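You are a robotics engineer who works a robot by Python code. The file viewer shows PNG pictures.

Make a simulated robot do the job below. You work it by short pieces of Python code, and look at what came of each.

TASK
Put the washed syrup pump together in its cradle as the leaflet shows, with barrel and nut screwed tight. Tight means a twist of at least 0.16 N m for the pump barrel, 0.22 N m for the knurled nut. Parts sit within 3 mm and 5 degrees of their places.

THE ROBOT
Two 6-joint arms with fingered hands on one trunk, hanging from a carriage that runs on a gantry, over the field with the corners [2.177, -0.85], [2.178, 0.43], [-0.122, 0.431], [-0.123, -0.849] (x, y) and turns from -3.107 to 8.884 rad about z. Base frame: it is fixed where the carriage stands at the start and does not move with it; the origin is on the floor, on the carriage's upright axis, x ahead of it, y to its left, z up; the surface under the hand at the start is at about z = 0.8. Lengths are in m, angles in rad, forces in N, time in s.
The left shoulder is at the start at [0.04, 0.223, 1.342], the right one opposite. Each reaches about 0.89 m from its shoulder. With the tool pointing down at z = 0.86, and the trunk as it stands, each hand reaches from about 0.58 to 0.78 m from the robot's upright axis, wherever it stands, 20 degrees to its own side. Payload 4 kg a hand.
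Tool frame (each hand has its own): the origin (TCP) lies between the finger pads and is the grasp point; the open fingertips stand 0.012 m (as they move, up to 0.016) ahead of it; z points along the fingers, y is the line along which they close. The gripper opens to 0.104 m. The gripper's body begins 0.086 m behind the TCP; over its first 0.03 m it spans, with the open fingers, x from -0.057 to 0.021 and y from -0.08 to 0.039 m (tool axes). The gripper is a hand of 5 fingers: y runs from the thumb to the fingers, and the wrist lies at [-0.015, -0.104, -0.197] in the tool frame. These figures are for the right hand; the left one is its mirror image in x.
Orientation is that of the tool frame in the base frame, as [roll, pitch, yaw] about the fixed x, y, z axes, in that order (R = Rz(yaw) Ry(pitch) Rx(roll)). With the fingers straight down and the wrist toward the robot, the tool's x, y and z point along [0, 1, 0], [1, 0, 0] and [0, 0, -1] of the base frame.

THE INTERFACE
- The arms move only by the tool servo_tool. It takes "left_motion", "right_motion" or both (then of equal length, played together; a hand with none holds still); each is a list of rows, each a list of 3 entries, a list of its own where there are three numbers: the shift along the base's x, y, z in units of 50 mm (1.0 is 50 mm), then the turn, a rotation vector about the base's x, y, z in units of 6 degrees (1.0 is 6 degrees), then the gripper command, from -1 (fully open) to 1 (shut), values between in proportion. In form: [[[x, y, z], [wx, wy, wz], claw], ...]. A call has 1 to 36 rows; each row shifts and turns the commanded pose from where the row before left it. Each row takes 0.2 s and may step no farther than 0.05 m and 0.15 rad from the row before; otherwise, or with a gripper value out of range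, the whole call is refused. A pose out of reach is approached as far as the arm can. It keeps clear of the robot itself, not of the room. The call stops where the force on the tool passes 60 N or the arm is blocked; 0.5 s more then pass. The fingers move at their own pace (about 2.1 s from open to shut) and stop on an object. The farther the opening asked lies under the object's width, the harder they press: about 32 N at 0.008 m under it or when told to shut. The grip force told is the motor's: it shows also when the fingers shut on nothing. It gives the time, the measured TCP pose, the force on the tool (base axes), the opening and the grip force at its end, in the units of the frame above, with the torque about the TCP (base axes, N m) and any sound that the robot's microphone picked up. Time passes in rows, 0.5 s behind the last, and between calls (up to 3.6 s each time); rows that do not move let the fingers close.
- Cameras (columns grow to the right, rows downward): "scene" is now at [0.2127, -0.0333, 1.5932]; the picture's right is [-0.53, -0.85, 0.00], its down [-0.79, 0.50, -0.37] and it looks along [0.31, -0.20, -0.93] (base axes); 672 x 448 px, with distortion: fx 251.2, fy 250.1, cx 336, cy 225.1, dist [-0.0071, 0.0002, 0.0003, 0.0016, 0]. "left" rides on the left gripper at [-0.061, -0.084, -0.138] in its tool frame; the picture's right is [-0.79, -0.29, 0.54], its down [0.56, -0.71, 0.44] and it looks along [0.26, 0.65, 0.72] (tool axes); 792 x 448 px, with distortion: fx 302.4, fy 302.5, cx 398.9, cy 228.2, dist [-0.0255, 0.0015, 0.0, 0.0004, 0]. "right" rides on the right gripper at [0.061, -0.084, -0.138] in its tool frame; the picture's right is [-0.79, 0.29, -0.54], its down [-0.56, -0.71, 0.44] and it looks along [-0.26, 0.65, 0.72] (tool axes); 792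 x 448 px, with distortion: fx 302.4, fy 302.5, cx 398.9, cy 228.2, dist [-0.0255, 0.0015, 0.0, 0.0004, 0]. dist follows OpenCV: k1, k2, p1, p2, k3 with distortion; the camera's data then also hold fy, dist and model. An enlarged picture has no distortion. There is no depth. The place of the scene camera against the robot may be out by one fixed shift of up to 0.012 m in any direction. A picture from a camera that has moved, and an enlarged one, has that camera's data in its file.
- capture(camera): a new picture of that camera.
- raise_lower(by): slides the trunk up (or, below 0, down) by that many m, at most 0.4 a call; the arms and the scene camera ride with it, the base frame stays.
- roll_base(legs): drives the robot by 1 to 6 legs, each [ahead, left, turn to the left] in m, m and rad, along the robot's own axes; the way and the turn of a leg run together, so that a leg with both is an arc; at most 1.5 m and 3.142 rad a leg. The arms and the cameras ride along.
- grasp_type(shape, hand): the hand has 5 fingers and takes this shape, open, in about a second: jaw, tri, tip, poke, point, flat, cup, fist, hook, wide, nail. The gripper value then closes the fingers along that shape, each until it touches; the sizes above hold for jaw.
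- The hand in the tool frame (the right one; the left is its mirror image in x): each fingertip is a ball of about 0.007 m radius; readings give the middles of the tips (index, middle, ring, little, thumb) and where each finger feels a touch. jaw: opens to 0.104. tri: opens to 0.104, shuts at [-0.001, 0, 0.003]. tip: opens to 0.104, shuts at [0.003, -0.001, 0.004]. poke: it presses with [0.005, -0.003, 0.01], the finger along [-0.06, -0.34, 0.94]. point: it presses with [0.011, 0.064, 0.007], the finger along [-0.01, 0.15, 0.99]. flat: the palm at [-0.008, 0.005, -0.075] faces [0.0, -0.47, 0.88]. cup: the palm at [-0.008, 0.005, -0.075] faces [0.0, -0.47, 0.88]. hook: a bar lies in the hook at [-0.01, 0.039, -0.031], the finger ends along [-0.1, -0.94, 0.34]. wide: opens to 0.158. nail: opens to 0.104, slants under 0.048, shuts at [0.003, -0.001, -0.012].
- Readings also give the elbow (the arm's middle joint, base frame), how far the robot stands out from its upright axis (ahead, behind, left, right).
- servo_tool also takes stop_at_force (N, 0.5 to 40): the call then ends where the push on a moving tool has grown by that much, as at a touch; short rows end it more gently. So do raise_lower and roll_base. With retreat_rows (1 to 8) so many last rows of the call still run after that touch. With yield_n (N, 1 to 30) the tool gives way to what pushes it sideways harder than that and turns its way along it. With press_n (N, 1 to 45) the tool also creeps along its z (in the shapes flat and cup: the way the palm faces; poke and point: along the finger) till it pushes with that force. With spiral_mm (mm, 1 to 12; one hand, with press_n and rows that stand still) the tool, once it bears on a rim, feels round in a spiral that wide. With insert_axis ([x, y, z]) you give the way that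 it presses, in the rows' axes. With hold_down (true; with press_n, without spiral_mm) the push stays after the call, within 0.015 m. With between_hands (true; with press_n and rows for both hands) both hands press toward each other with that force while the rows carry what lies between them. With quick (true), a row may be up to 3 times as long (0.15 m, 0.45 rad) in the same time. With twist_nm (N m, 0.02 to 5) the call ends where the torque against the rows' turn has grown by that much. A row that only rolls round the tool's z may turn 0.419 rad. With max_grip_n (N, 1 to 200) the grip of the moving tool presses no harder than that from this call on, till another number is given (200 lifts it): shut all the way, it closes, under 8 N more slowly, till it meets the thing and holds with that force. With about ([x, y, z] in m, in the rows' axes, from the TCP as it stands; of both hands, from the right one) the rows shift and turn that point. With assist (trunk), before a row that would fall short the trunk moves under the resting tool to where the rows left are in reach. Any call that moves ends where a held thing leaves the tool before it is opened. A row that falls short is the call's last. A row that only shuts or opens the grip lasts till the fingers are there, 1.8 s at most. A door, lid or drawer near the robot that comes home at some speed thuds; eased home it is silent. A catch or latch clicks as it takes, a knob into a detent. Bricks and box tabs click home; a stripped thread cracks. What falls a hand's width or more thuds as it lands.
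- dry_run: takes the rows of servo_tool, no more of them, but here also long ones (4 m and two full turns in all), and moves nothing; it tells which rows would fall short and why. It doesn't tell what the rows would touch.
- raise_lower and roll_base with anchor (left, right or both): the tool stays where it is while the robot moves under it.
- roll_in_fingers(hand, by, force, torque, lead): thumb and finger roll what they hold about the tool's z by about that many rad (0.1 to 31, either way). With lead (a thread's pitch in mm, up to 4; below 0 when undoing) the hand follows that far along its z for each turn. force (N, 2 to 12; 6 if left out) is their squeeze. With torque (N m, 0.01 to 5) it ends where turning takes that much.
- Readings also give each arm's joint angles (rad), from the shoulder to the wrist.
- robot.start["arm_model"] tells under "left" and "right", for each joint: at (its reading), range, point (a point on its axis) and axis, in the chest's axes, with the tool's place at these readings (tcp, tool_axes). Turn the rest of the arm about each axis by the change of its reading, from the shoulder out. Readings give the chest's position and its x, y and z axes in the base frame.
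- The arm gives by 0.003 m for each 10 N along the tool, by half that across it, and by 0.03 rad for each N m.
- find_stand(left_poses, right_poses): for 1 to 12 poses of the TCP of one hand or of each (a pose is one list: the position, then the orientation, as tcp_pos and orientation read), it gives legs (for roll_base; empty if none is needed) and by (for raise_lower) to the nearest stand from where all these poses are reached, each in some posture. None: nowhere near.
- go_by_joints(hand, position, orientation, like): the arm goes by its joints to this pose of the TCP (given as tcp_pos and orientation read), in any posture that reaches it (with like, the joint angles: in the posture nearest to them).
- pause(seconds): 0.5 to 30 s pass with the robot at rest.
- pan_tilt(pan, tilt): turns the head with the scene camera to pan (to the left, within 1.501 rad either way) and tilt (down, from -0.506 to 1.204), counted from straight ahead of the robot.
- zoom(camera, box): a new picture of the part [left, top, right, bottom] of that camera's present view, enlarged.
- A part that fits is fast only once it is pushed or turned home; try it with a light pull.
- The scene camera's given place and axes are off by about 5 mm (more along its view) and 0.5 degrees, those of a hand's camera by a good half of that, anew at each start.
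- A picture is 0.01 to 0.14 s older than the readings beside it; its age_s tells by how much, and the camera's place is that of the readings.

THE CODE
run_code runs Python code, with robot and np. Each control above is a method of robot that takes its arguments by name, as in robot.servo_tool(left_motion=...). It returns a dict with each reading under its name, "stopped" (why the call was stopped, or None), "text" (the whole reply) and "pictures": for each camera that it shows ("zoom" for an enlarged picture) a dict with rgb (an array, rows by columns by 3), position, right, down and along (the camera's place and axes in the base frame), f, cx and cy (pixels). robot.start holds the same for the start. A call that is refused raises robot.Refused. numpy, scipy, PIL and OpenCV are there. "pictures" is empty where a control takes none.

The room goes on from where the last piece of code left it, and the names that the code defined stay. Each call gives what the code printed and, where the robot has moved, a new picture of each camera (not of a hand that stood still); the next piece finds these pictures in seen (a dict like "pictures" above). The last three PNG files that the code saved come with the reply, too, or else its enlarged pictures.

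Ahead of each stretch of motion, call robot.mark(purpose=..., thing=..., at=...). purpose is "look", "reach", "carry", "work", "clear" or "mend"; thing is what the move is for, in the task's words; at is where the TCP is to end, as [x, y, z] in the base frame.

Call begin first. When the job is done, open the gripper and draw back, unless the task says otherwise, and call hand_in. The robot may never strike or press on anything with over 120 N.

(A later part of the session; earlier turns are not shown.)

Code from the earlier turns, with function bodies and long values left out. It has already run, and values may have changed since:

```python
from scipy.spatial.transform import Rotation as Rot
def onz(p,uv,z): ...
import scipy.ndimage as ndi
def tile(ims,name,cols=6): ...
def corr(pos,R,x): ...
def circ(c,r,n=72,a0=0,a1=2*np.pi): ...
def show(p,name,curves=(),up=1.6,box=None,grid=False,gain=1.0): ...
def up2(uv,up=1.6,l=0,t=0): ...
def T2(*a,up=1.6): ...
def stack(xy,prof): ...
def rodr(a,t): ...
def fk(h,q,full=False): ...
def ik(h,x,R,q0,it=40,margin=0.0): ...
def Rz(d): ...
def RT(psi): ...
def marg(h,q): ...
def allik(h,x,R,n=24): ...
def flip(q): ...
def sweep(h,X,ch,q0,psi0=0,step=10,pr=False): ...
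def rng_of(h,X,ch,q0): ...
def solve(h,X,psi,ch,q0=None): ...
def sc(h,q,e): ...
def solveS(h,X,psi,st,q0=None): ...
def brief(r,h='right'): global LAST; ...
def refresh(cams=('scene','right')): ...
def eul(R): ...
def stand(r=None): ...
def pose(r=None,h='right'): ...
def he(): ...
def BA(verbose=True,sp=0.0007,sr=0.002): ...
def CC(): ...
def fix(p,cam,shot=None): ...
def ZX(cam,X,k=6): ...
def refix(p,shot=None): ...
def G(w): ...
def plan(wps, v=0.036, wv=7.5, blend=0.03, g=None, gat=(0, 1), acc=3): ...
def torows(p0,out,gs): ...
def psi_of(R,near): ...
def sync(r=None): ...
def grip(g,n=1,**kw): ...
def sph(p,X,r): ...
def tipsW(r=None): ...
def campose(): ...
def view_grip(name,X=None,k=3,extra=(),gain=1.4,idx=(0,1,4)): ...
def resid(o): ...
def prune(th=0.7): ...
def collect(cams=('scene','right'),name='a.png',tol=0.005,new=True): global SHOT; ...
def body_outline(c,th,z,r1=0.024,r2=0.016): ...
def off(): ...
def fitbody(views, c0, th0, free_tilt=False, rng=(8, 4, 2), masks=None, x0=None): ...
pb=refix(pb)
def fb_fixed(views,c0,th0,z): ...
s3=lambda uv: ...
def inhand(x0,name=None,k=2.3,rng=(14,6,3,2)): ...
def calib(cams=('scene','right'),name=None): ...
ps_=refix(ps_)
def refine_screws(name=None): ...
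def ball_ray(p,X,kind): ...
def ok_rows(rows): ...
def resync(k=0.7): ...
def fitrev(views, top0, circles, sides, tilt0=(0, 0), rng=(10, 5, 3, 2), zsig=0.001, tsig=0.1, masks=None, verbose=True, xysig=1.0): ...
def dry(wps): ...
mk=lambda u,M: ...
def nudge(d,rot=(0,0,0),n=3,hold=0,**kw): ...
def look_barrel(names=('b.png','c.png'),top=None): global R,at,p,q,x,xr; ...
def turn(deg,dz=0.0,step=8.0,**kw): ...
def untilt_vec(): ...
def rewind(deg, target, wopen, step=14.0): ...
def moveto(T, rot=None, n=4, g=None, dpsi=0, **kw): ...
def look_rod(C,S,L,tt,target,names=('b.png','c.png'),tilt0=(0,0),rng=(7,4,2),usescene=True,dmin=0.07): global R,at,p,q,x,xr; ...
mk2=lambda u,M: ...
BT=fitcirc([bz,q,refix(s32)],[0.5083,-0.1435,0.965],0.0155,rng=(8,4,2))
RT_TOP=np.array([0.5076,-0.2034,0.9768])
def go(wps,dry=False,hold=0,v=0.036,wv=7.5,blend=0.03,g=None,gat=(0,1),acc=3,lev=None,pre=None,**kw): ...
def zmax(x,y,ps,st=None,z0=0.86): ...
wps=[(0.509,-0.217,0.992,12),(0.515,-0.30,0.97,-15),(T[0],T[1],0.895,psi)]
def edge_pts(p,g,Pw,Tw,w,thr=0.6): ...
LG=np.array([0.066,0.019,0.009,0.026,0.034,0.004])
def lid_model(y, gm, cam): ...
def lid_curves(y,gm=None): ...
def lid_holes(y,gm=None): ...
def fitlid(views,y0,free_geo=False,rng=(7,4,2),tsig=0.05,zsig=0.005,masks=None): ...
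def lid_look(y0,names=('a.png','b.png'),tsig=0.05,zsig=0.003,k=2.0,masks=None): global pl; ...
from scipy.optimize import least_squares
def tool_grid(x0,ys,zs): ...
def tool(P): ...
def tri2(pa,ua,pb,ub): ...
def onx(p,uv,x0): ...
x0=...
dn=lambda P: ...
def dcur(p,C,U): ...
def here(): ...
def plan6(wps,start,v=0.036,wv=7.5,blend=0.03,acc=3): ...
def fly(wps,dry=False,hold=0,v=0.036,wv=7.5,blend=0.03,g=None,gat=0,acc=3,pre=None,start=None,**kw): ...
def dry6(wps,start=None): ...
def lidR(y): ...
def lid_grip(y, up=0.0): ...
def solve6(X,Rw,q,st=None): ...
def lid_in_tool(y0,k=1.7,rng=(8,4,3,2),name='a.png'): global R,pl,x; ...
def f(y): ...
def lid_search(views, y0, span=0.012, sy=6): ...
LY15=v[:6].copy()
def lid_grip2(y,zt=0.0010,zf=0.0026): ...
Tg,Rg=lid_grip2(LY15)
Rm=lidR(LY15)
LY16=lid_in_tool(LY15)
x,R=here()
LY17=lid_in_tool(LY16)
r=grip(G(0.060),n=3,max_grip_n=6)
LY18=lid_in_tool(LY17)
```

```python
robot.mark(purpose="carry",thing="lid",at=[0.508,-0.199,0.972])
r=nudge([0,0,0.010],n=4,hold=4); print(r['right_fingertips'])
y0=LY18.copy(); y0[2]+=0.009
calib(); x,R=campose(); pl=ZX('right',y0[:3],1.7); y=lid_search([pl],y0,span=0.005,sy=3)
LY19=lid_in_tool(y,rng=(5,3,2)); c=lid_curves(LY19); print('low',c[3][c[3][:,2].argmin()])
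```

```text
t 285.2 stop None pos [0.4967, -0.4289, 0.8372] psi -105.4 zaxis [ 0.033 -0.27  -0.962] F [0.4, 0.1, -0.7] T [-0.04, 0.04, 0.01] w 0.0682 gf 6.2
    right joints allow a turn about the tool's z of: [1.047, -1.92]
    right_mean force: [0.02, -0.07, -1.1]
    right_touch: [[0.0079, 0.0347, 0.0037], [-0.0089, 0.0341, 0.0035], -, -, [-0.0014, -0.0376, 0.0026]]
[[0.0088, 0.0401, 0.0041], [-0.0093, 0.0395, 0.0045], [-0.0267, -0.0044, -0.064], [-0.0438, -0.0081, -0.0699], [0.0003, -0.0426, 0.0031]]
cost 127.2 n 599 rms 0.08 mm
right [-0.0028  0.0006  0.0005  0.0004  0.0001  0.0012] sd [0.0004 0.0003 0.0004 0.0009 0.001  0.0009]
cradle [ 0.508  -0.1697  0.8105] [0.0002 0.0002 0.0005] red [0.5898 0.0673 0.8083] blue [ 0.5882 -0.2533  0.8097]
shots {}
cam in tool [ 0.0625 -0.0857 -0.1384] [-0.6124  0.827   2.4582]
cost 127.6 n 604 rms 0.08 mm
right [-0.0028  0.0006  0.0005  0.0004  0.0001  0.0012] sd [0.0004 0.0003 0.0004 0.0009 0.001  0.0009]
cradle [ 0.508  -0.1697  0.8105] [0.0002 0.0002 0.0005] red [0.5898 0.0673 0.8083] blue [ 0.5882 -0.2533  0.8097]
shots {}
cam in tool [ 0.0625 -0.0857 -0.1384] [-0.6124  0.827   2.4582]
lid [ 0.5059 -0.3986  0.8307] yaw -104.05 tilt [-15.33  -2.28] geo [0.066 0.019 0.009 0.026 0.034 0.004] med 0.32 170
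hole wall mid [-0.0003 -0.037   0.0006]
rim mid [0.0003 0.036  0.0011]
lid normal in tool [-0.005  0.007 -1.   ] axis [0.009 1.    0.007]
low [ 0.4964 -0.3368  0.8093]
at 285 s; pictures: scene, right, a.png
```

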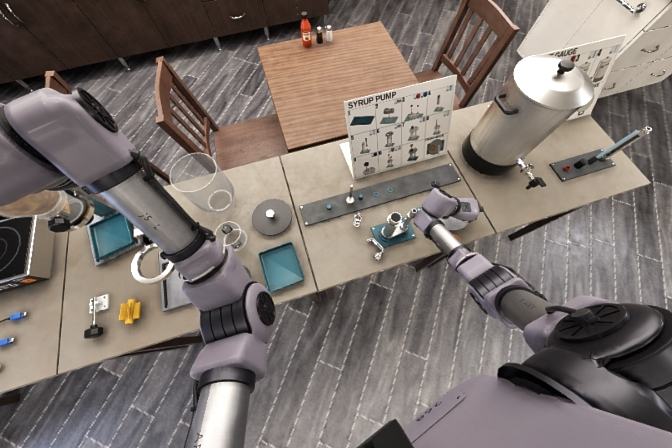

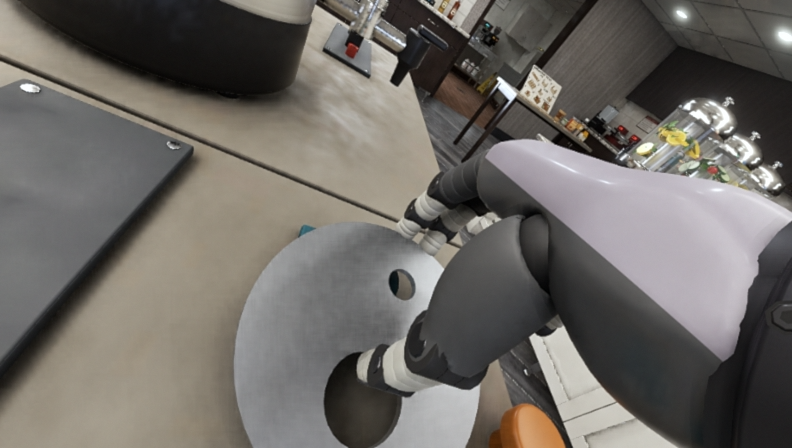

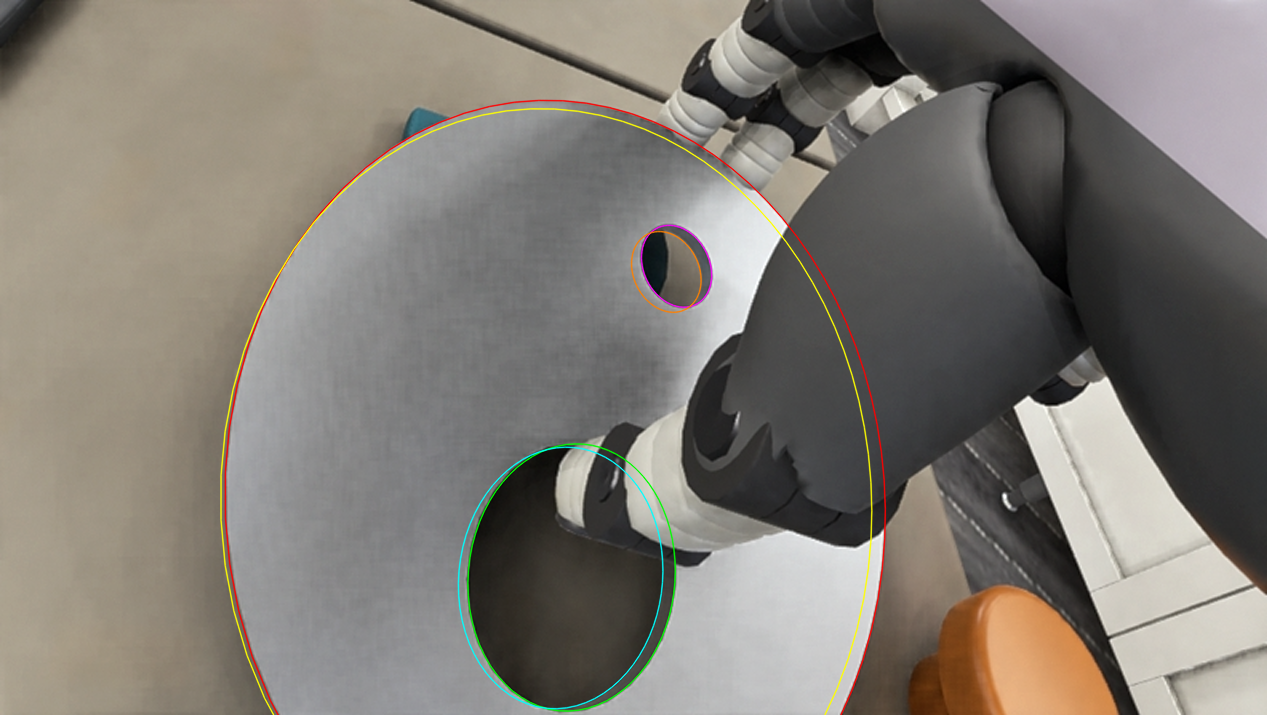

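```python
r=brief(robot.pause(seconds=1.5))
LY20=lid_in_tool(LY19,rng=(6,3,2))
Rl=R.T@lidR(LY20); tl=R.T@(LY20[:3]-x)
print(BT,RT_TOP)
def lid_target(zb,big=None,small=None):
    big=BT if big is None else big; small=RT_TOP if small is None else small
    d=(small-big)[:2]; yaw=np.degrees(np.arctan2(d[1],d[0])); Rm=Rz(yaw); c=np.array([big[0],big[1],zb+0.004])+0.026*Rm[:,0]
    Rt=Rm@Rl.T; return c-Rt@tl,Rt
Te,Re=lid_target(0.9925); print(Te)
x0,R0h=here(); mid=Rot.from_matrix([R0h,Re]).mean().as_matrix()
wps=[(x0+[0,-0.002,0.07],mid),(np.array([0.505,-0.40,0.975]),Re),(np.array([0.512,-0.335,Te[2]]),Re),(Te,Re)]
print(fly(wps,dry=True,v=0.022,acc=5))
```

```text
t 286.7 stop None pos [0.4967, -0.4288, 0.8371] psi -105.4 zaxis [ 0.033 -0.27  -0.962] F [0.2, -0.4, -1.6] T [0.0, 0.02, 0.02] w 0.0678 gf 6.0
    right_mean force: [-0.04, -0.08, -1.39]
    right_touch: [[0.0094, 0.0344, 0.0037], [-0.0087, 0.0338, 0.0037], -, -, [-0.0004, -0.0366, 0.0036]]
cost 128.4 n 609 rms 0.08 mm
right [-0.0028  0.0006  0.0005  0.0004  0.0001  0.0012] sd [0.0004 0.0003 0.0004 0.0009 0.001  0.0009]
cradle [ 0.508  -0.1697  0.8105] [0.0002 0.0002 0.0005] red [0.5898 0.0673 0.8083] blue [ 0.5882 -0.2533  0.8097]
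shots {}
cam in tool [ 0.0625 -0.0856 -0.1384] [-0.6124  0.8268  2.4582]
lid [ 0.5069 -0.3979  0.8325] yaw -103.74 tilt [-14.08  -2.49] geo [0.066 0.019 0.009 0.026 0.034 0.004] med 0.37 130
hole wall mid [ 0.0006 -0.0375 -0.0014]
rim mid [0.0016 0.0355 0.0007]
lid normal in tool [-0.003  0.029 -1.   ] axis [0.014 0.999 0.029]
[ 0.5096 -0.1439  0.9647  0.0157] [ 0.5076 -0.2034  0.9768]
Traceback (most recent call last):
  File "code123", line 9, in <module>
    Te,Re=lid_target(0.9925); print(Te)
          ~~~~~~~~~~^^^^^^^^
  File "code123", line 7, in lid_target
    d=(small-big)[:2]; yaw=np.degrees(np.arctan2(d[1],d[0])); Rm=Rz(yaw); c=np.array([big[0],big[1],zb+0.004])+0.026*Rm[:,0]
       ~~~~~^~~~
ValueError: operands could not be broadcast together with shapes (3,) (4,)
at 287 s; pictures: scene, a.png
```

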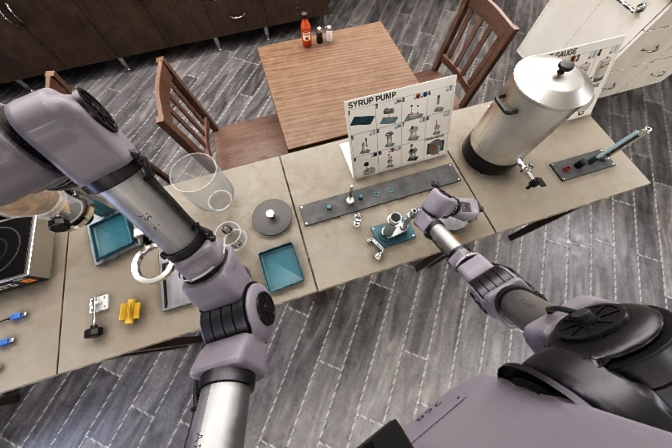

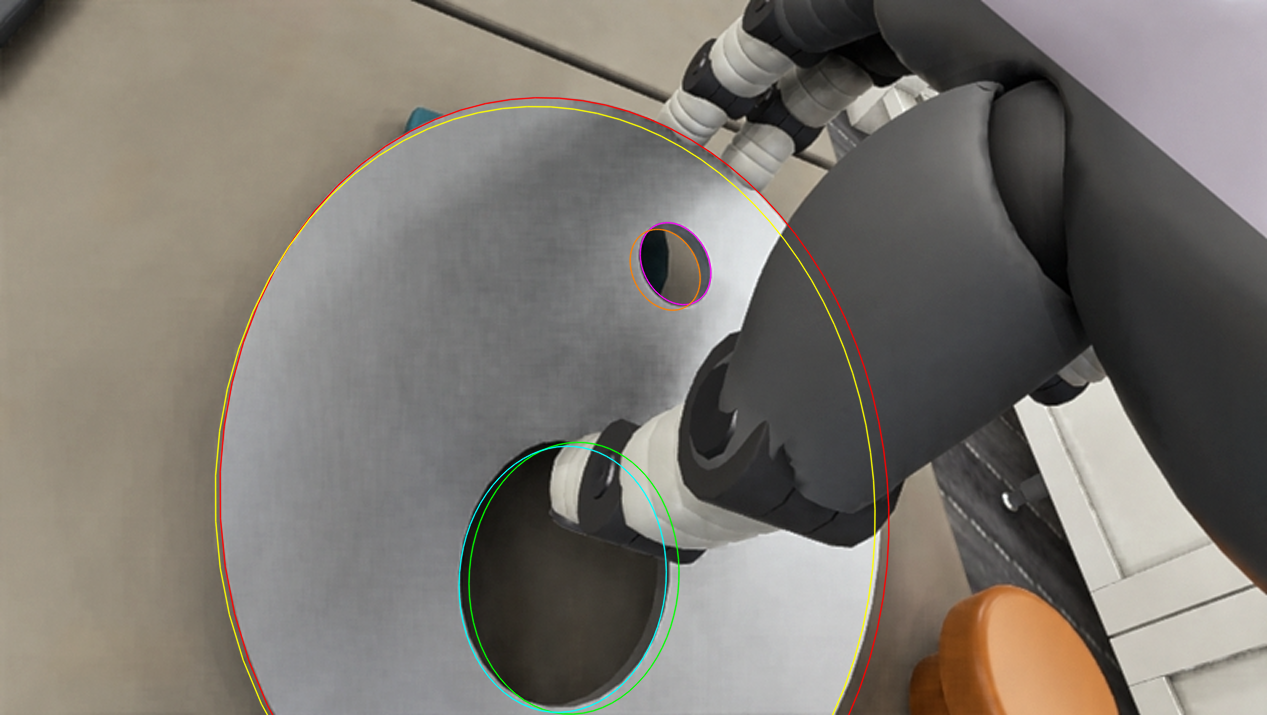

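```python
def lid_model(y,gm,cam):
    Rm=Rot.from_rotvec([y[4],y[5],0]).as_matrix()@Rz(y[3]); c=(np.array(cam)-y[:3])@Rm
    out=[]
    def arc(cx,r,z,a0,h,n):
        A=a0+np.linspace(-h,h,n); out.append((np.stack([cx+r*np.cos(A),r*np.sin(A),0*A+z],1),np.stack([-np.sin(A),np.cos(A),0*A],1)))
    a=np.arctan2(c[1],c[0]); D=np.hypot(c[0],c[1]); h=np.arccos(min(gm[0]/D,1))
    arc(0,gm[0],0,a+np.pi,np.pi-h,90)
    for cx,r,n in((-gm[3],gm[1],50),(gm[4],gm[2],25)):
        a=np.arctan2(c[1],c[0]-cx); arc(cx,r,0,a,np.radians(100),n); arc(cx,r,-gm[5],a+np.pi,np.radians(55),n//2)
    return np.vstack([o[0] for o in out])@Rm.T+y[:3],np.vstack([o[1] for o in out])@Rm.T
def lid_multi(p,y0,n=14,s=0.0012):
    import io,contextlib
    rs=np.random.RandomState(0); g=ndi.gaussian_filter(np.asarray(p['rgb']).astype(float),(1,1,0)); best=None
    for i in range(n):
        y=np.array(y0)+(i>0)*rs.randn(6)*[s,s,s,0.5,0.015,0.015]
        with contextlib.redirect_stdout(io.StringIO()): v=fitlid([p],y,rng=(6,4,2.5,2),tsig=0.2,zsig=0.02)
        Pw,Tw=lid_model(v[:6],LG,p['position']); ok,q_,n_,u_=edge_pts(p,g,Pw,Tw,3); e=np.abs(((u_-q_)*n_).sum(1)); sc=(ok*np.exp(-e**2/0.8)).sum()
        if best is None or sc>best[0]: best=(sc,v[:6].copy())
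    print('score %.0f'%best[0],best[1][:3].round(4),'yaw %.2f'%best[1][3],np.degrees(best[1][4:]).round(2)); return best[1]
def rep(y):
    Rm=lidR(y)
    for nm,P in(('hole wall mid',[0.0-0.007,0,-0.002]),('rim mid',[0.066,0,-0.002])): print(nm,(R.T@(y[:3]+Rm@P-x)).round(4))
    print('lid normal in tool',(R.T@Rm[:,2]).round(3),'axis',(R.T@Rm[:,0]).round(3))
pl=ZX('right',LY19[:3],1.6)
LY20=lid_multi(pl,LY19); rep(LY20); show(pl,'a.png',lid_curves(LY20),gain=1.15)
```

```text
score 114 [ 0.507  -0.3989  0.8307] yaw -105.07 [-15.25  -2.39]
hole wall mid [ 0.0009 -0.037   0.0007]
rim mid [0.0003 0.036  0.0013]
lid normal in tool [-0.007  0.009 -1.   ] axis [-0.009  1.     0.009]
at 287 s; pictures: a.png
```

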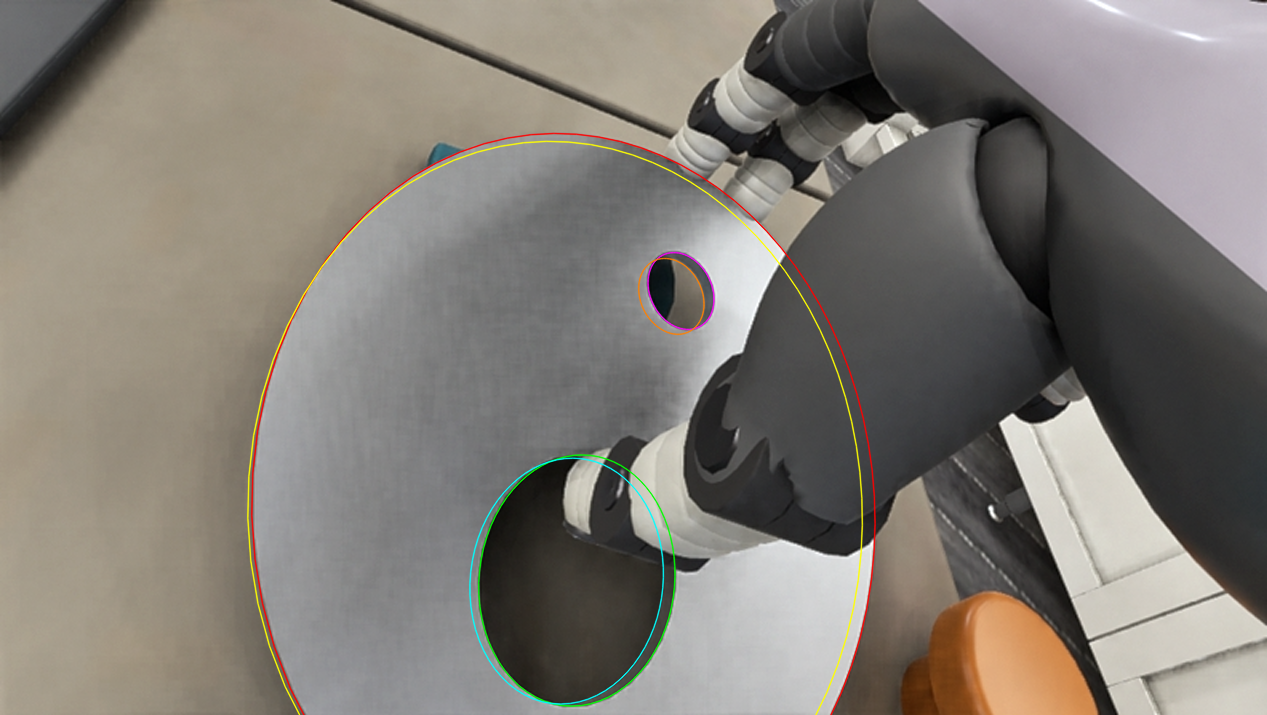

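```python
r=brief(robot.pause(seconds=2)); print(r['right_fingertips'])
calib(); x,R=campose(); pl=ZX('right',LY20[:3],1.6)
LY21=lid_multi(pl,LY20); rep(LY21); show(pl,'a.png',lid_curves(LY21),gain=1.15)
```

```text
t 288.7 stop None pos [0.4967, -0.4288, 0.8371] psi -105.4 zaxis [ 0.033 -0.269 -0.963] F [0.0, -0.1, -2.1] T [-0.01, -0.03, -0.02] w 0.0677 gf 5.4
    right_mean force: [0.11, -0.01, -1.48]
    right_touch: [[0.0073, 0.0349, 0.0041], [-0.0092, 0.0339, 0.0033], -, -, [-0.0005, -0.0362, 0.0028]]
[[0.0088, 0.0401, 0.0041], [-0.0093, 0.0395, 0.0045], [-0.027, -0.0038, -0.0664], [-0.0438, -0.0081, -0.0699], [-0.0001, -0.0418, 0.0027]]
cost 129.0 n 614 rms 0.08 mm
right [-0.0028  0.0006  0.0005  0.0004  0.0001  0.0012] sd [0.0004 0.0003 0.0004 0.0009 0.001  0.0009]
cradle [ 0.508  -0.1697  0.8105] [0.0002 0.0002 0.0005] red [0.5898 0.0673 0.8083] blue [ 0.5882 -0.2533  0.8097]
shots {}
cam in tool [ 0.0625 -0.0859 -0.1382] [-0.6131  0.8293  2.4577]
score 116 [ 0.506  -0.3985  0.8307] yaw -104.17 [-15.21  -2.44]
hole wall mid [-0.0003 -0.037   0.0005]
rim mid [0.0002 0.0359 0.0012]
lid normal in tool [-0.007  0.009 -1.   ] axis [0.007 1.    0.009]
at 289 s; pictures: scene, a.png
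```

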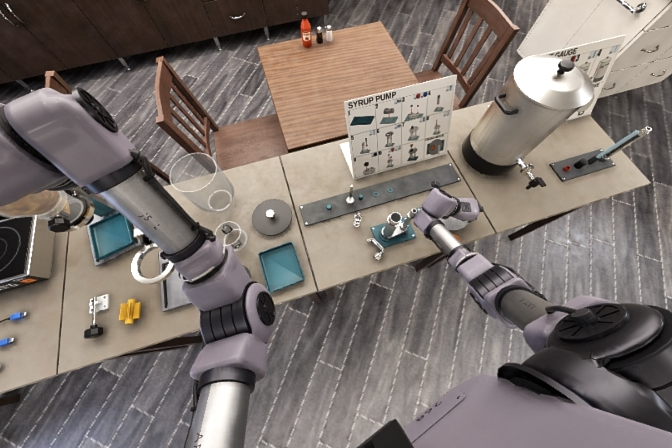

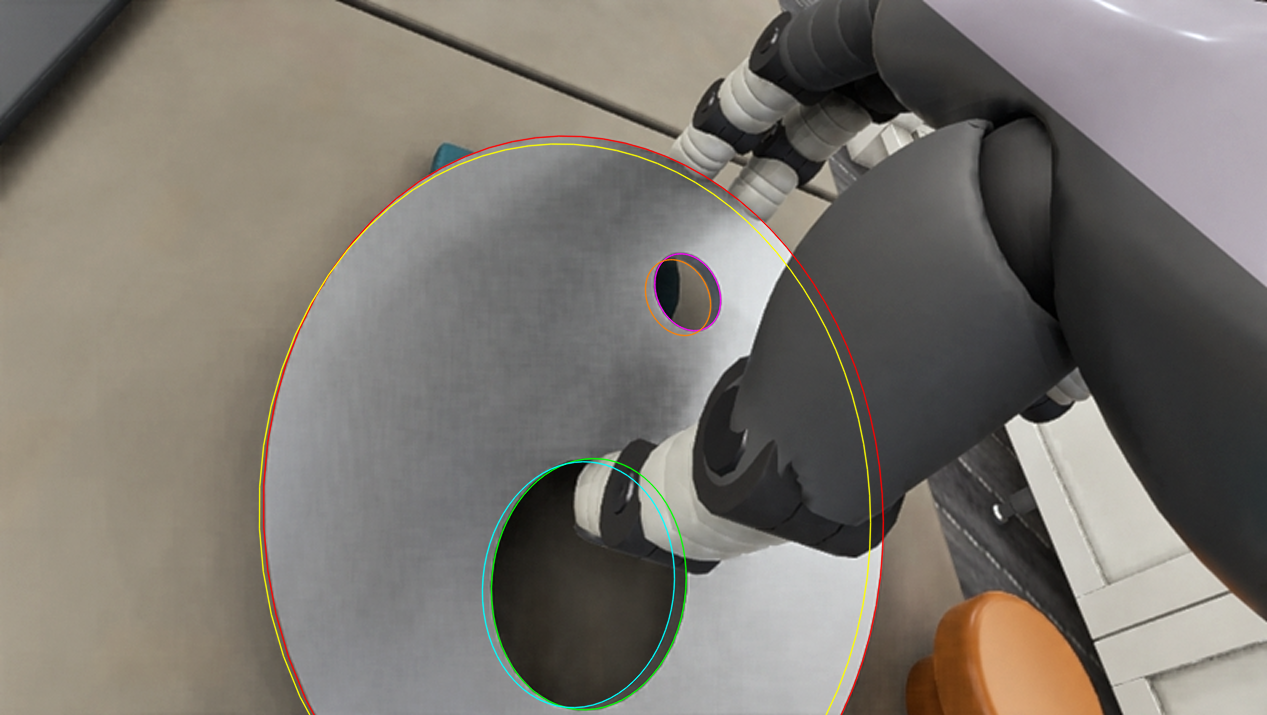

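```python
Rl=R.T@lidR(0.5*(LY20+LY21)); tl=R.T@(0.5*(LY20+LY21)[:3]-x); BT3=np.array(BT[:3])
def lid_target(zb,big=None,small=None):
    big=BT3 if big is None else big; small=RT_TOP if small is None else small
    d=(small-big)[:2]; yaw=np.degrees(np.arctan2(d[1],d[0])); Rm=Rz(yaw); c=np.array([big[0],big[1],zb+0.004])+0.026*Rm[:,0]
    Rt=Rm@Rl.T; return c-Rt@tl,Rt
Te,Re=lid_target(0.992); print(Te)
x0,R0h=here(); mid=Rot.from_matrix([R0h,Re]).mean().as_matrix()
wps=[(x0+[0,-0.002,0.06],mid),(np.array([0.505,-0.41,0.975]),Re),(np.array([0.514,-0.345,Te[2]]),Re),(Te,Re)]
ok=fly(wps,dry=True,v=0.02,acc=5)
assert ok
r=fly(wps,v=0.02,acc=5); print(r['right_fingertips'],r['right_joint angles'])
calib(); x,R=campose()
def lid_from_tool(): 
    Rm=R@Rl; n=Rm[:,2]; t=np.cross([0,0,1],n); Rt=Rot.from_rotvec(t).as_matrix(); a=(Rt.T@Rm)[:,0]; return np.array([*(x+R@tl),np.degrees(np.arctan2(a[1],a[0])),t[0],t[1]])
y0=lid_from_tool(); pl=ZX('right',y0[:3],1.6); LY22=lid_multi(pl,y0); rep(LY22); hb,hs=lid_holes(LY22); print('big',hb-BT3,'small',hs-RT_TOP)
show(pl,'a.png',lid_curves(LY22)[:3]+[circ(BT3,0.0185),circ(RT_TOP,0.008)],gain=1.15)
p2=ZX('scene',y0[:3],5); show(p2,'b.png',lid_curves(LY22)[:3]+[circ(BT3,0.0185),circ(RT_TOP,0.008)],up=2)
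```

```text
[ 0.5074 -0.1999  0.9949]
23 rows every row is in reach
t 293.6 stop None pos [0.5042, -0.1999, 0.9963] psi -91.8 zaxis [-0.011 -0.011 -1.   ] F [-0.7, -0.8, -1.2] T [-0.02, 0.01, 0.0] w 0.0675 gf 6.3
    right joints allow a turn about the tool's z of: [0.0, -3.84]
    right_touch: [[0.009, 0.035, 0.0045], [-0.01, 0.0349, 0.0041], -, -, [0.0004, -0.0375, 0.0035]]
[[0.0088, 0.0401, 0.0041], [-0.0093, 0.0395, 0.0045], [-0.027, -0.0038, -0.0664], [-0.0438, -0.0081, -0.0699], [-0.0001, -0.0418, 0.0027]] [0.044, 0.096, 0.0, 1.791, -0.581, -1.977, 1.649]
cost 129.4 n 619 rms 0.08 mm
right [-0.0028  0.0006  0.0005  0.0004  0.0002  0.0012] sd [0.0004 0.0003 0.0004 0.0009 0.001  0.0009]
cradle [ 0.508  -0.1697  0.8104] [0.0002 0.0002 0.0005] red [0.5898 0.0673 0.8083] blue [ 0.5882 -0.2533  0.8097]
shots {59: [0.3, -0.0, 0.1, 0.0, 0.9, 0.0]}
cam in tool [ 0.0629 -0.0846 -0.1372] [-0.6103  0.8286  2.4582]
score 99 [ 0.507  -0.1692  0.9961] yaw -91.62 [-0.46  0.37]
hole wall mid [ 0.0001 -0.0369  0.0011]
rim mid [0.0004 0.0361 0.0013]
lid normal in tool [-0.004  0.004 -1.   ] axis [0.004 1.    0.004]
big [-0.0019  0.0007  0.0272] small [-0.0016  0.0002  0.0156]
at 294 s; pictures: scene, right, a.png, b.png
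```

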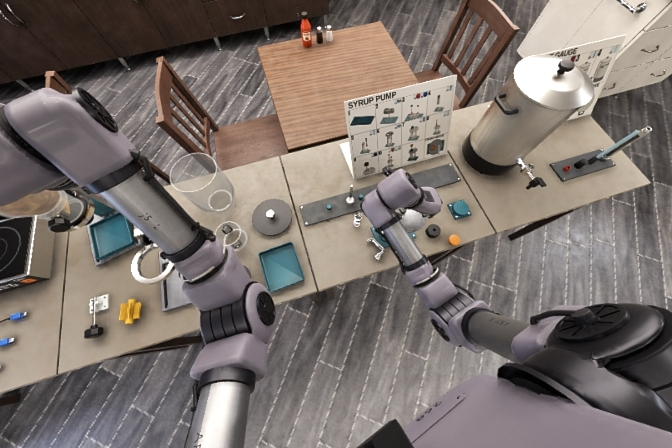

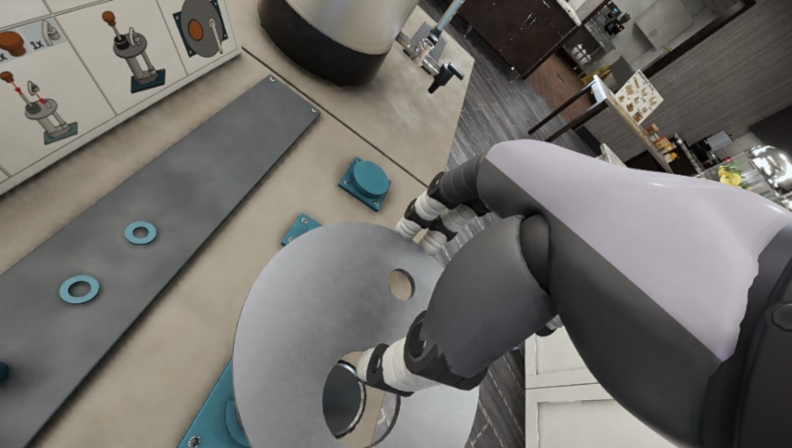

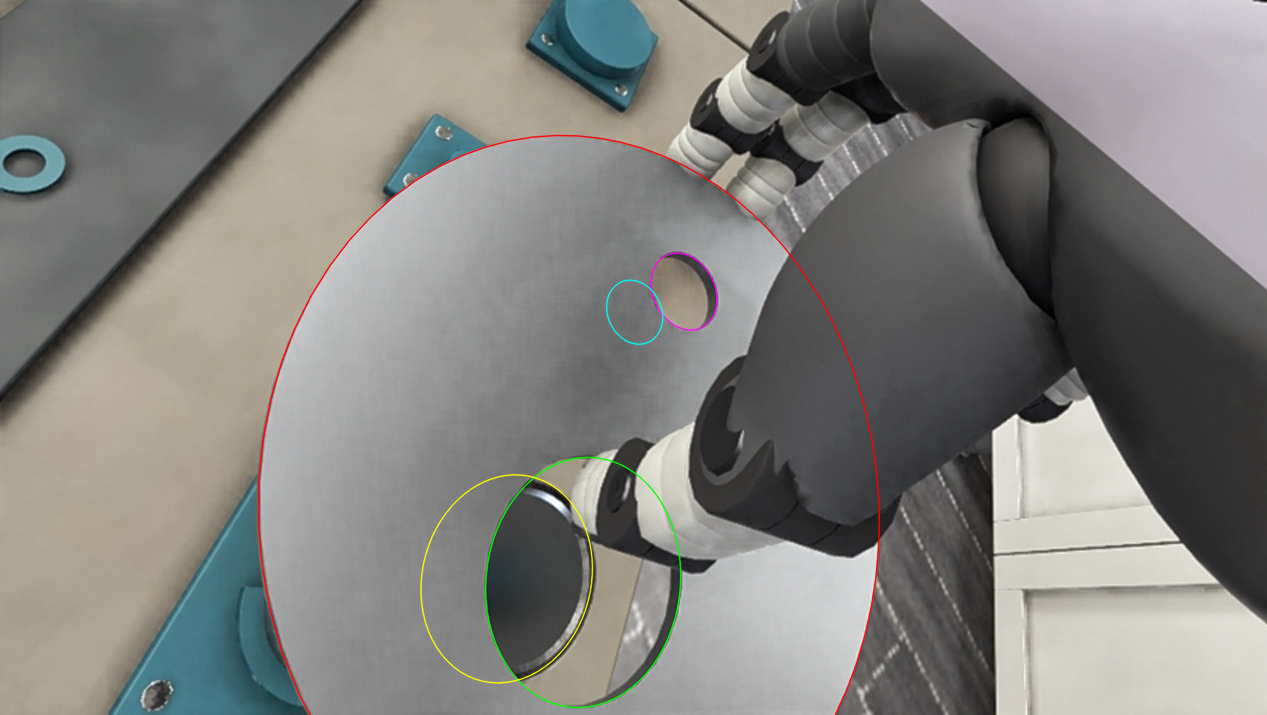

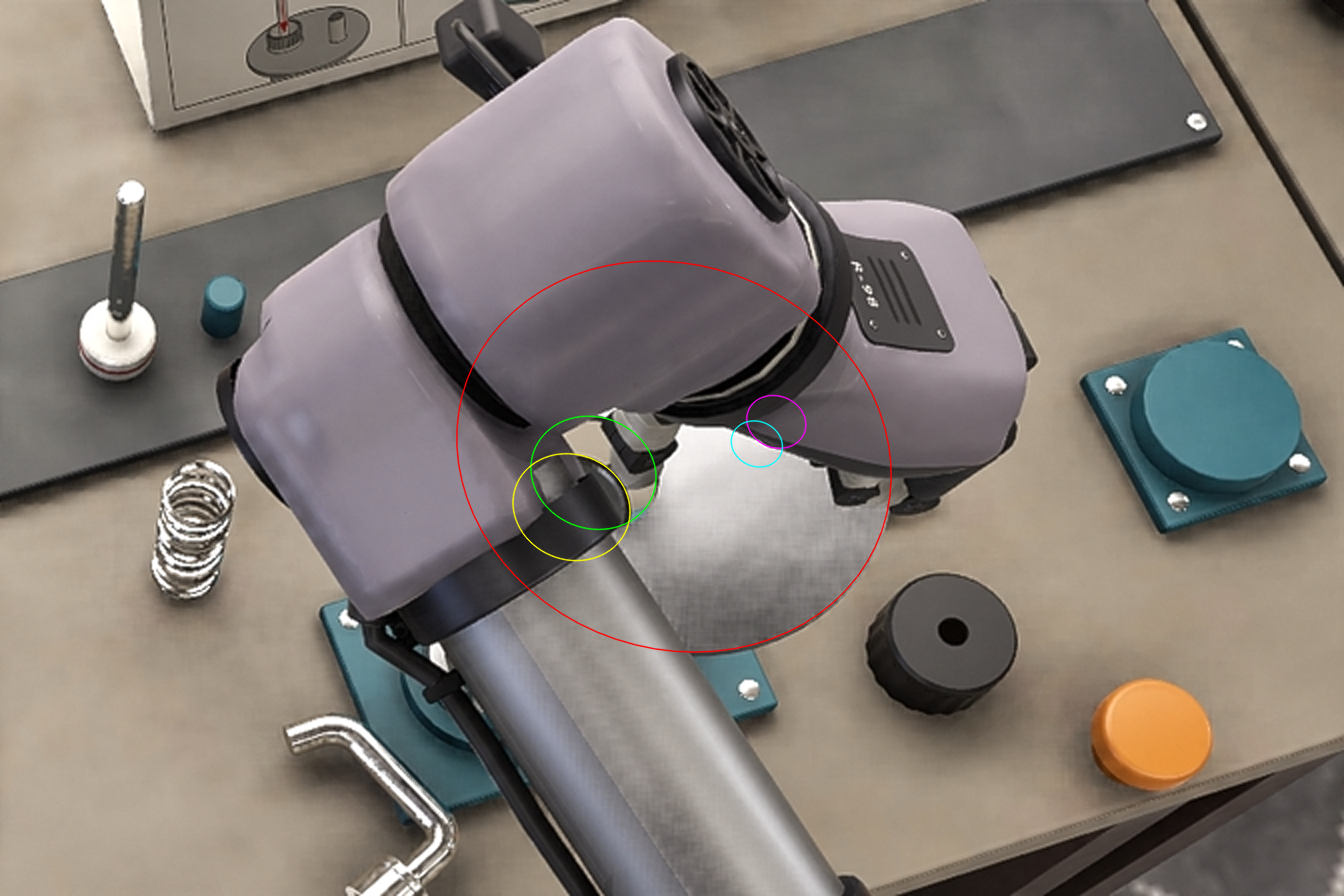

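```python
def through_holes(y,k=4.5):
    global pb,ps_
    hb,hs=lid_holes(y); pb=ZX('right',hb+[0,0,0.002],k); ps_=ZX('right',hs+[0,0,0.002],6)
    c=lid_curves(y)
    show(pb,'a.png',[c[1],c[4],circ(BT3,0.0185),circ(BT3,0.0157)],gain=1.5); show(ps_,'b.png',[c[2],c[5],circ(RT_TOP,0.008),circ(RT_TOP,0.006)],gain=1.4)
through_holes(LY22)
```

```text
at 294 s; pictures: a.png, b.png
```

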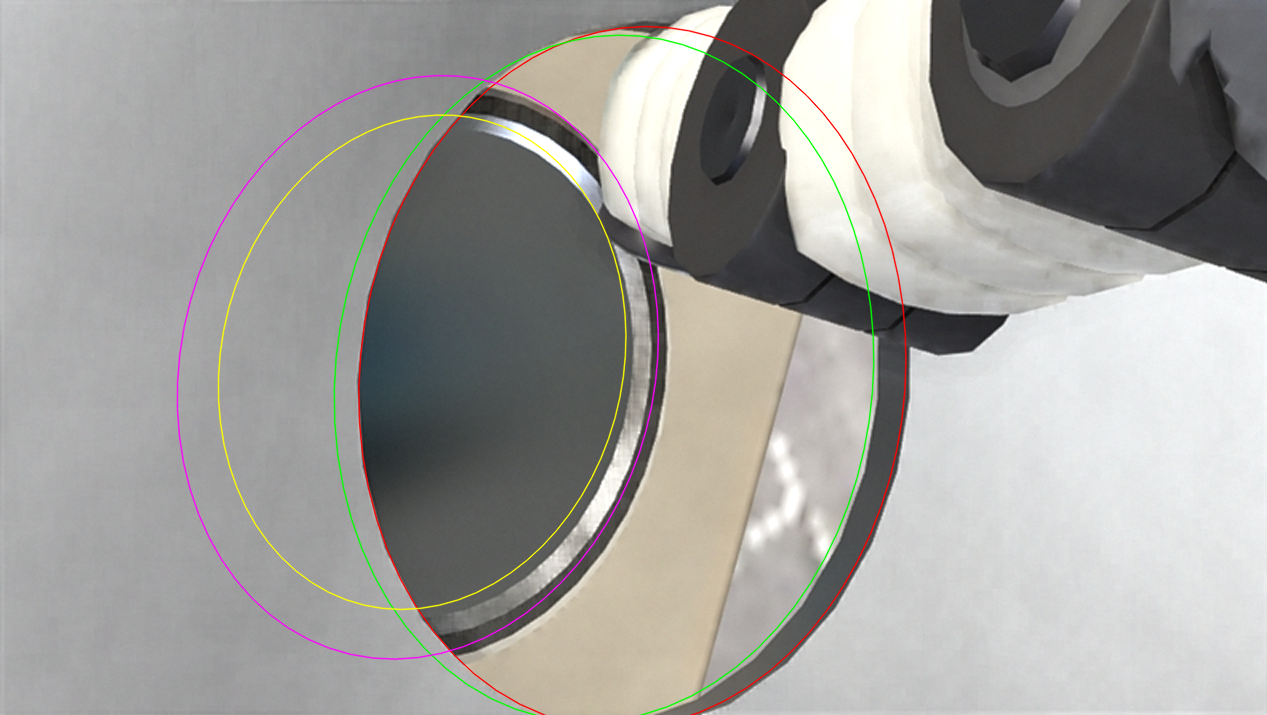

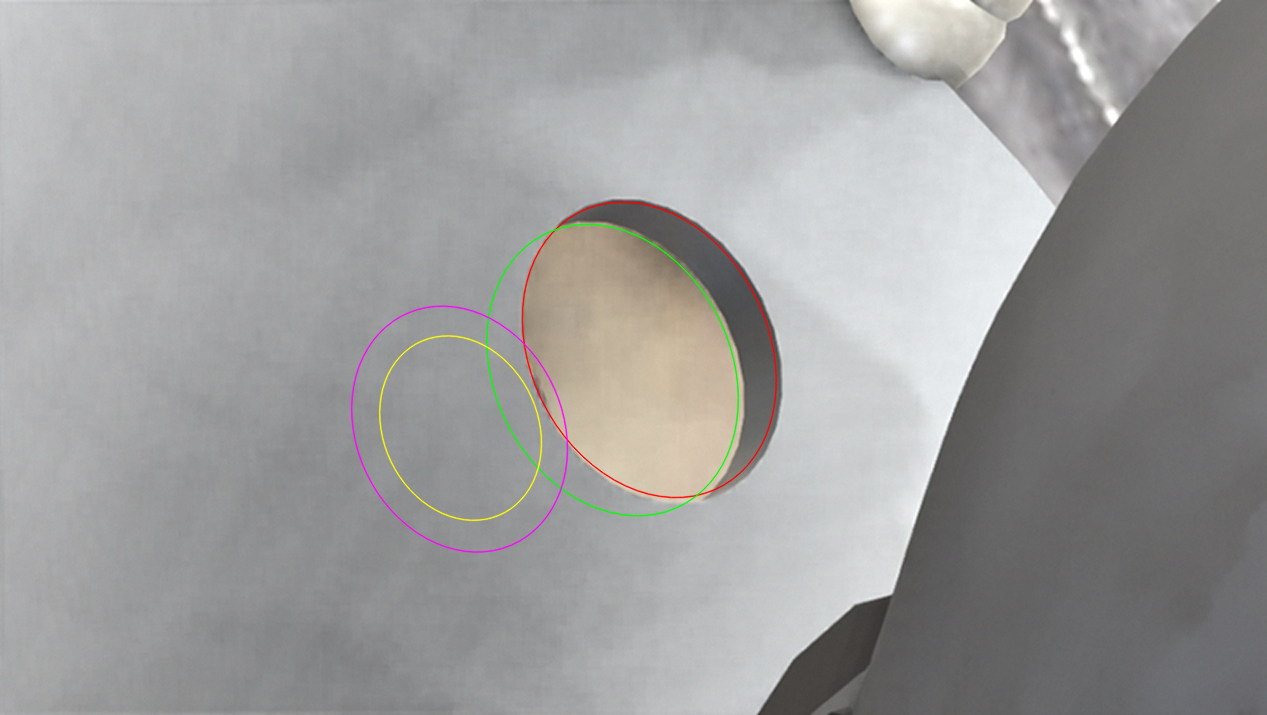

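```python
LG[1]=0.0192; LG[2]=0.0092
r=nudge([0.0014,-0.0002,-0.013],n=4,hold=1)
def lid_now():
    global x,R,pl
    calib(); x,R=campose(); y0=lid_from_tool(); pl=ZX('right',y0[:3],1.6); y=lid_multi(pl,y0); rep(y); hb,hs=lid_holes(y); print('big',hb-BT3,'small',hs-RT_TOP); through_holes(y); return y
LY23=lid_now()
```

```text
t 294.7 stop None pos [0.5077, -0.2008, 0.984] psi -91.8 zaxis [-0.011 -0.011 -1.   ] F [0.0, 0.2, -1.0] T [-0.03, 0.0, 0.01] w 0.0675 gf 5.6
    right joints allow a turn about the tool's z of: [0.0, -3.84]
    right_touch: [[0.0078, 0.0351, 0.0043], [-0.009, 0.0353, 0.0038], -, -, [-0.0002, -0.0366, 0.0021]]
cost 130.2 n 624 rms 0.08 mm
right [-0.0028  0.0006  0.0005  0.0005  0.0001  0.0011] sd [0.0004 0.0003 0.0004 0.0009 0.001  0.0009]
cradle [ 0.508  -0.1697  0.8105] [0.0002 0.0002 0.0005] red [0.5897 0.0673 0.8083] blue [ 0.5882 -0.2533  0.8098]
shots {59: [0.3, 0.0, 0.1, -0.0, 1.0, 0.0], 60: [-0.4, -0.3, -0.1, 0.9, -1.4, 0.2]}
cam in tool [ 0.06   -0.0834 -0.1384] [-0.6126  0.8265  2.4561]
score 121 [ 0.5083 -0.1713  0.9848] yaw -91.56 [-0.25  0.26]
hole wall mid [ 0.0001 -0.0367  0.0012]
rim mid [0.0002 0.0363 0.0016]
lid normal in tool [-0.006  0.006 -1.   ] axis [0.003 1.    0.006]
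big [-0.0006 -0.0013  0.016 ] small [-0.0003 -0.0019  0.0042]
at 295 s; pictures: scene, right, a.png, b.png
```

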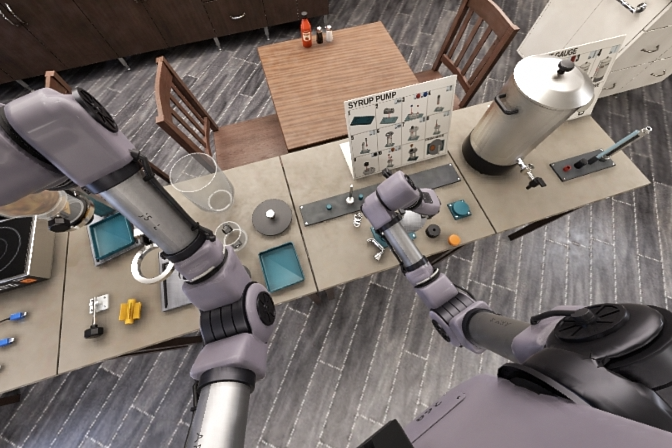

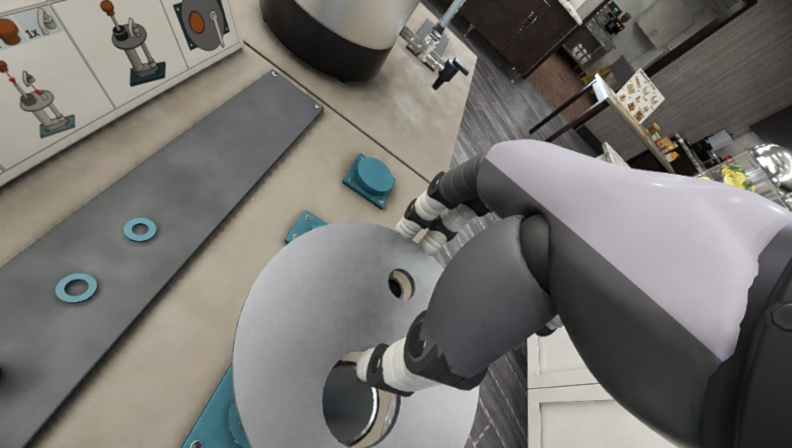

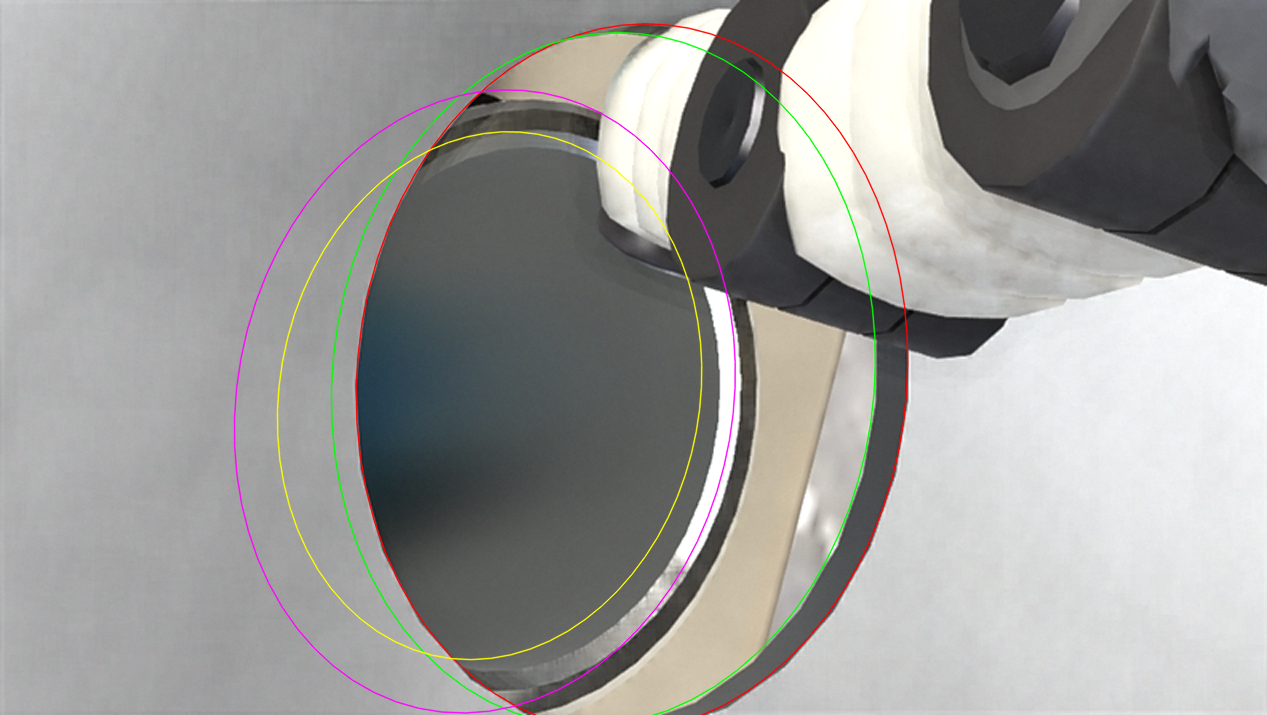

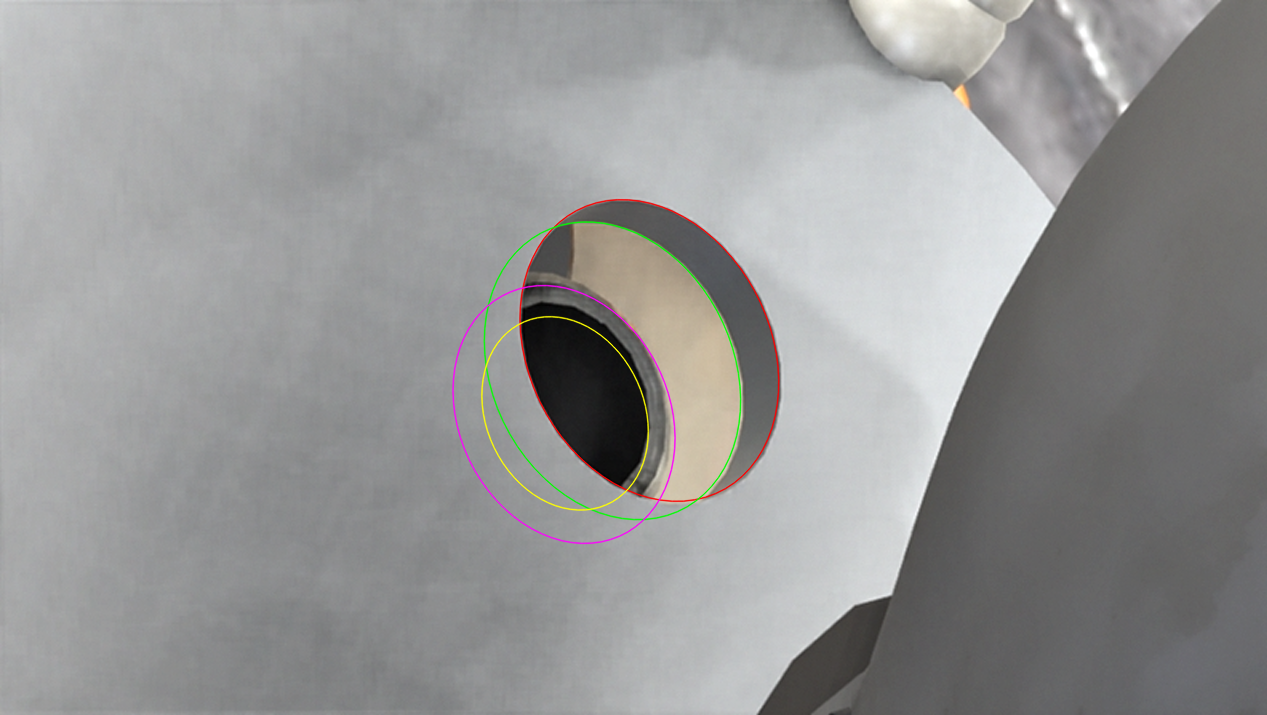

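```python
def circ_from(p,pts,z,up=1.6):
    e=np.array([onz(p,(np.array(u,float)+0.5)/up-0.5,z) for u in pts]); s=least_squares(lambda y:np.hypot(e[:,0]-y[0],e[:,1]-y[1])-y[2],[*e[:,:2].mean(0),0.01]); return s.x,np.abs(s.fun).max()
ni=[(430,178),(470,155),(530,146),(590,154),(705,300),(718,370),(714,450),(690,530),(650,595),(590,645),(520,670),(480,670)]
no=[(450,122),(500,101),(550,100),(598,110),(748,305),(757,380),(750,470),(720,560),(670,635),(610,685),(560,706)]
ri=[(522,308),(545,302),(580,310),(615,338),(640,385),(648,425),(642,462),(625,485)]
ro=[(528,273),(570,278),(615,308),(650,355),(668,410),(666,460),(650,492)]
hb,hs=lid_holes(LY23); print(hb,hs)
for nm,p_,pts,z,h in(('neck in',pb,ni,0.9647,hb),('neck out',pb,no,0.9647,hb),('ris in',ps_,ri,0.9768,hs),('ris out',ps_,ro,0.9768,hs)):
    for dz in(0,-0.001):
        c,e=circ_from(p_,pts,z+dz); print(nm,dz,c.round(4),round(e,5),'minus hole',((c[:2]-h[:2])*1000).round(2))
```

```text
[ 0.509  -0.1453  0.9807] [ 0.5073 -0.2053  0.981 ]
neck in 0 [ 0.5078 -0.1437  0.0157] 0.00026 minus hole [-1.21  1.62]
neck in -0.001 [ 0.5073 -0.1438  0.0158] 0.00026 minus hole [-1.64  1.44]
neck out 0 [ 0.5074 -0.144   0.0185] 0.00023 minus hole [-1.53  1.25]
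neck out -0.001 [ 0.507  -0.1442  0.0186] 0.00023 minus hole [-1.96  1.07]
ris in 0 [ 0.508  -0.2038  0.0063] 0.00013 minus hole [0.69 1.49]
ris in -0.001 [ 0.5076 -0.2044  0.0064] 0.00013 minus hole [0.23 0.87]
ris out 0 [ 0.5083 -0.2037  0.0081] 9e-05 minus hole [0.99 1.52]
ris out -0.001 [ 0.5079 -0.2044  0.0082] 9e-05 minus hole [0.52 0.91]
at 295 s; pictures: none, as the robot has not moved
```

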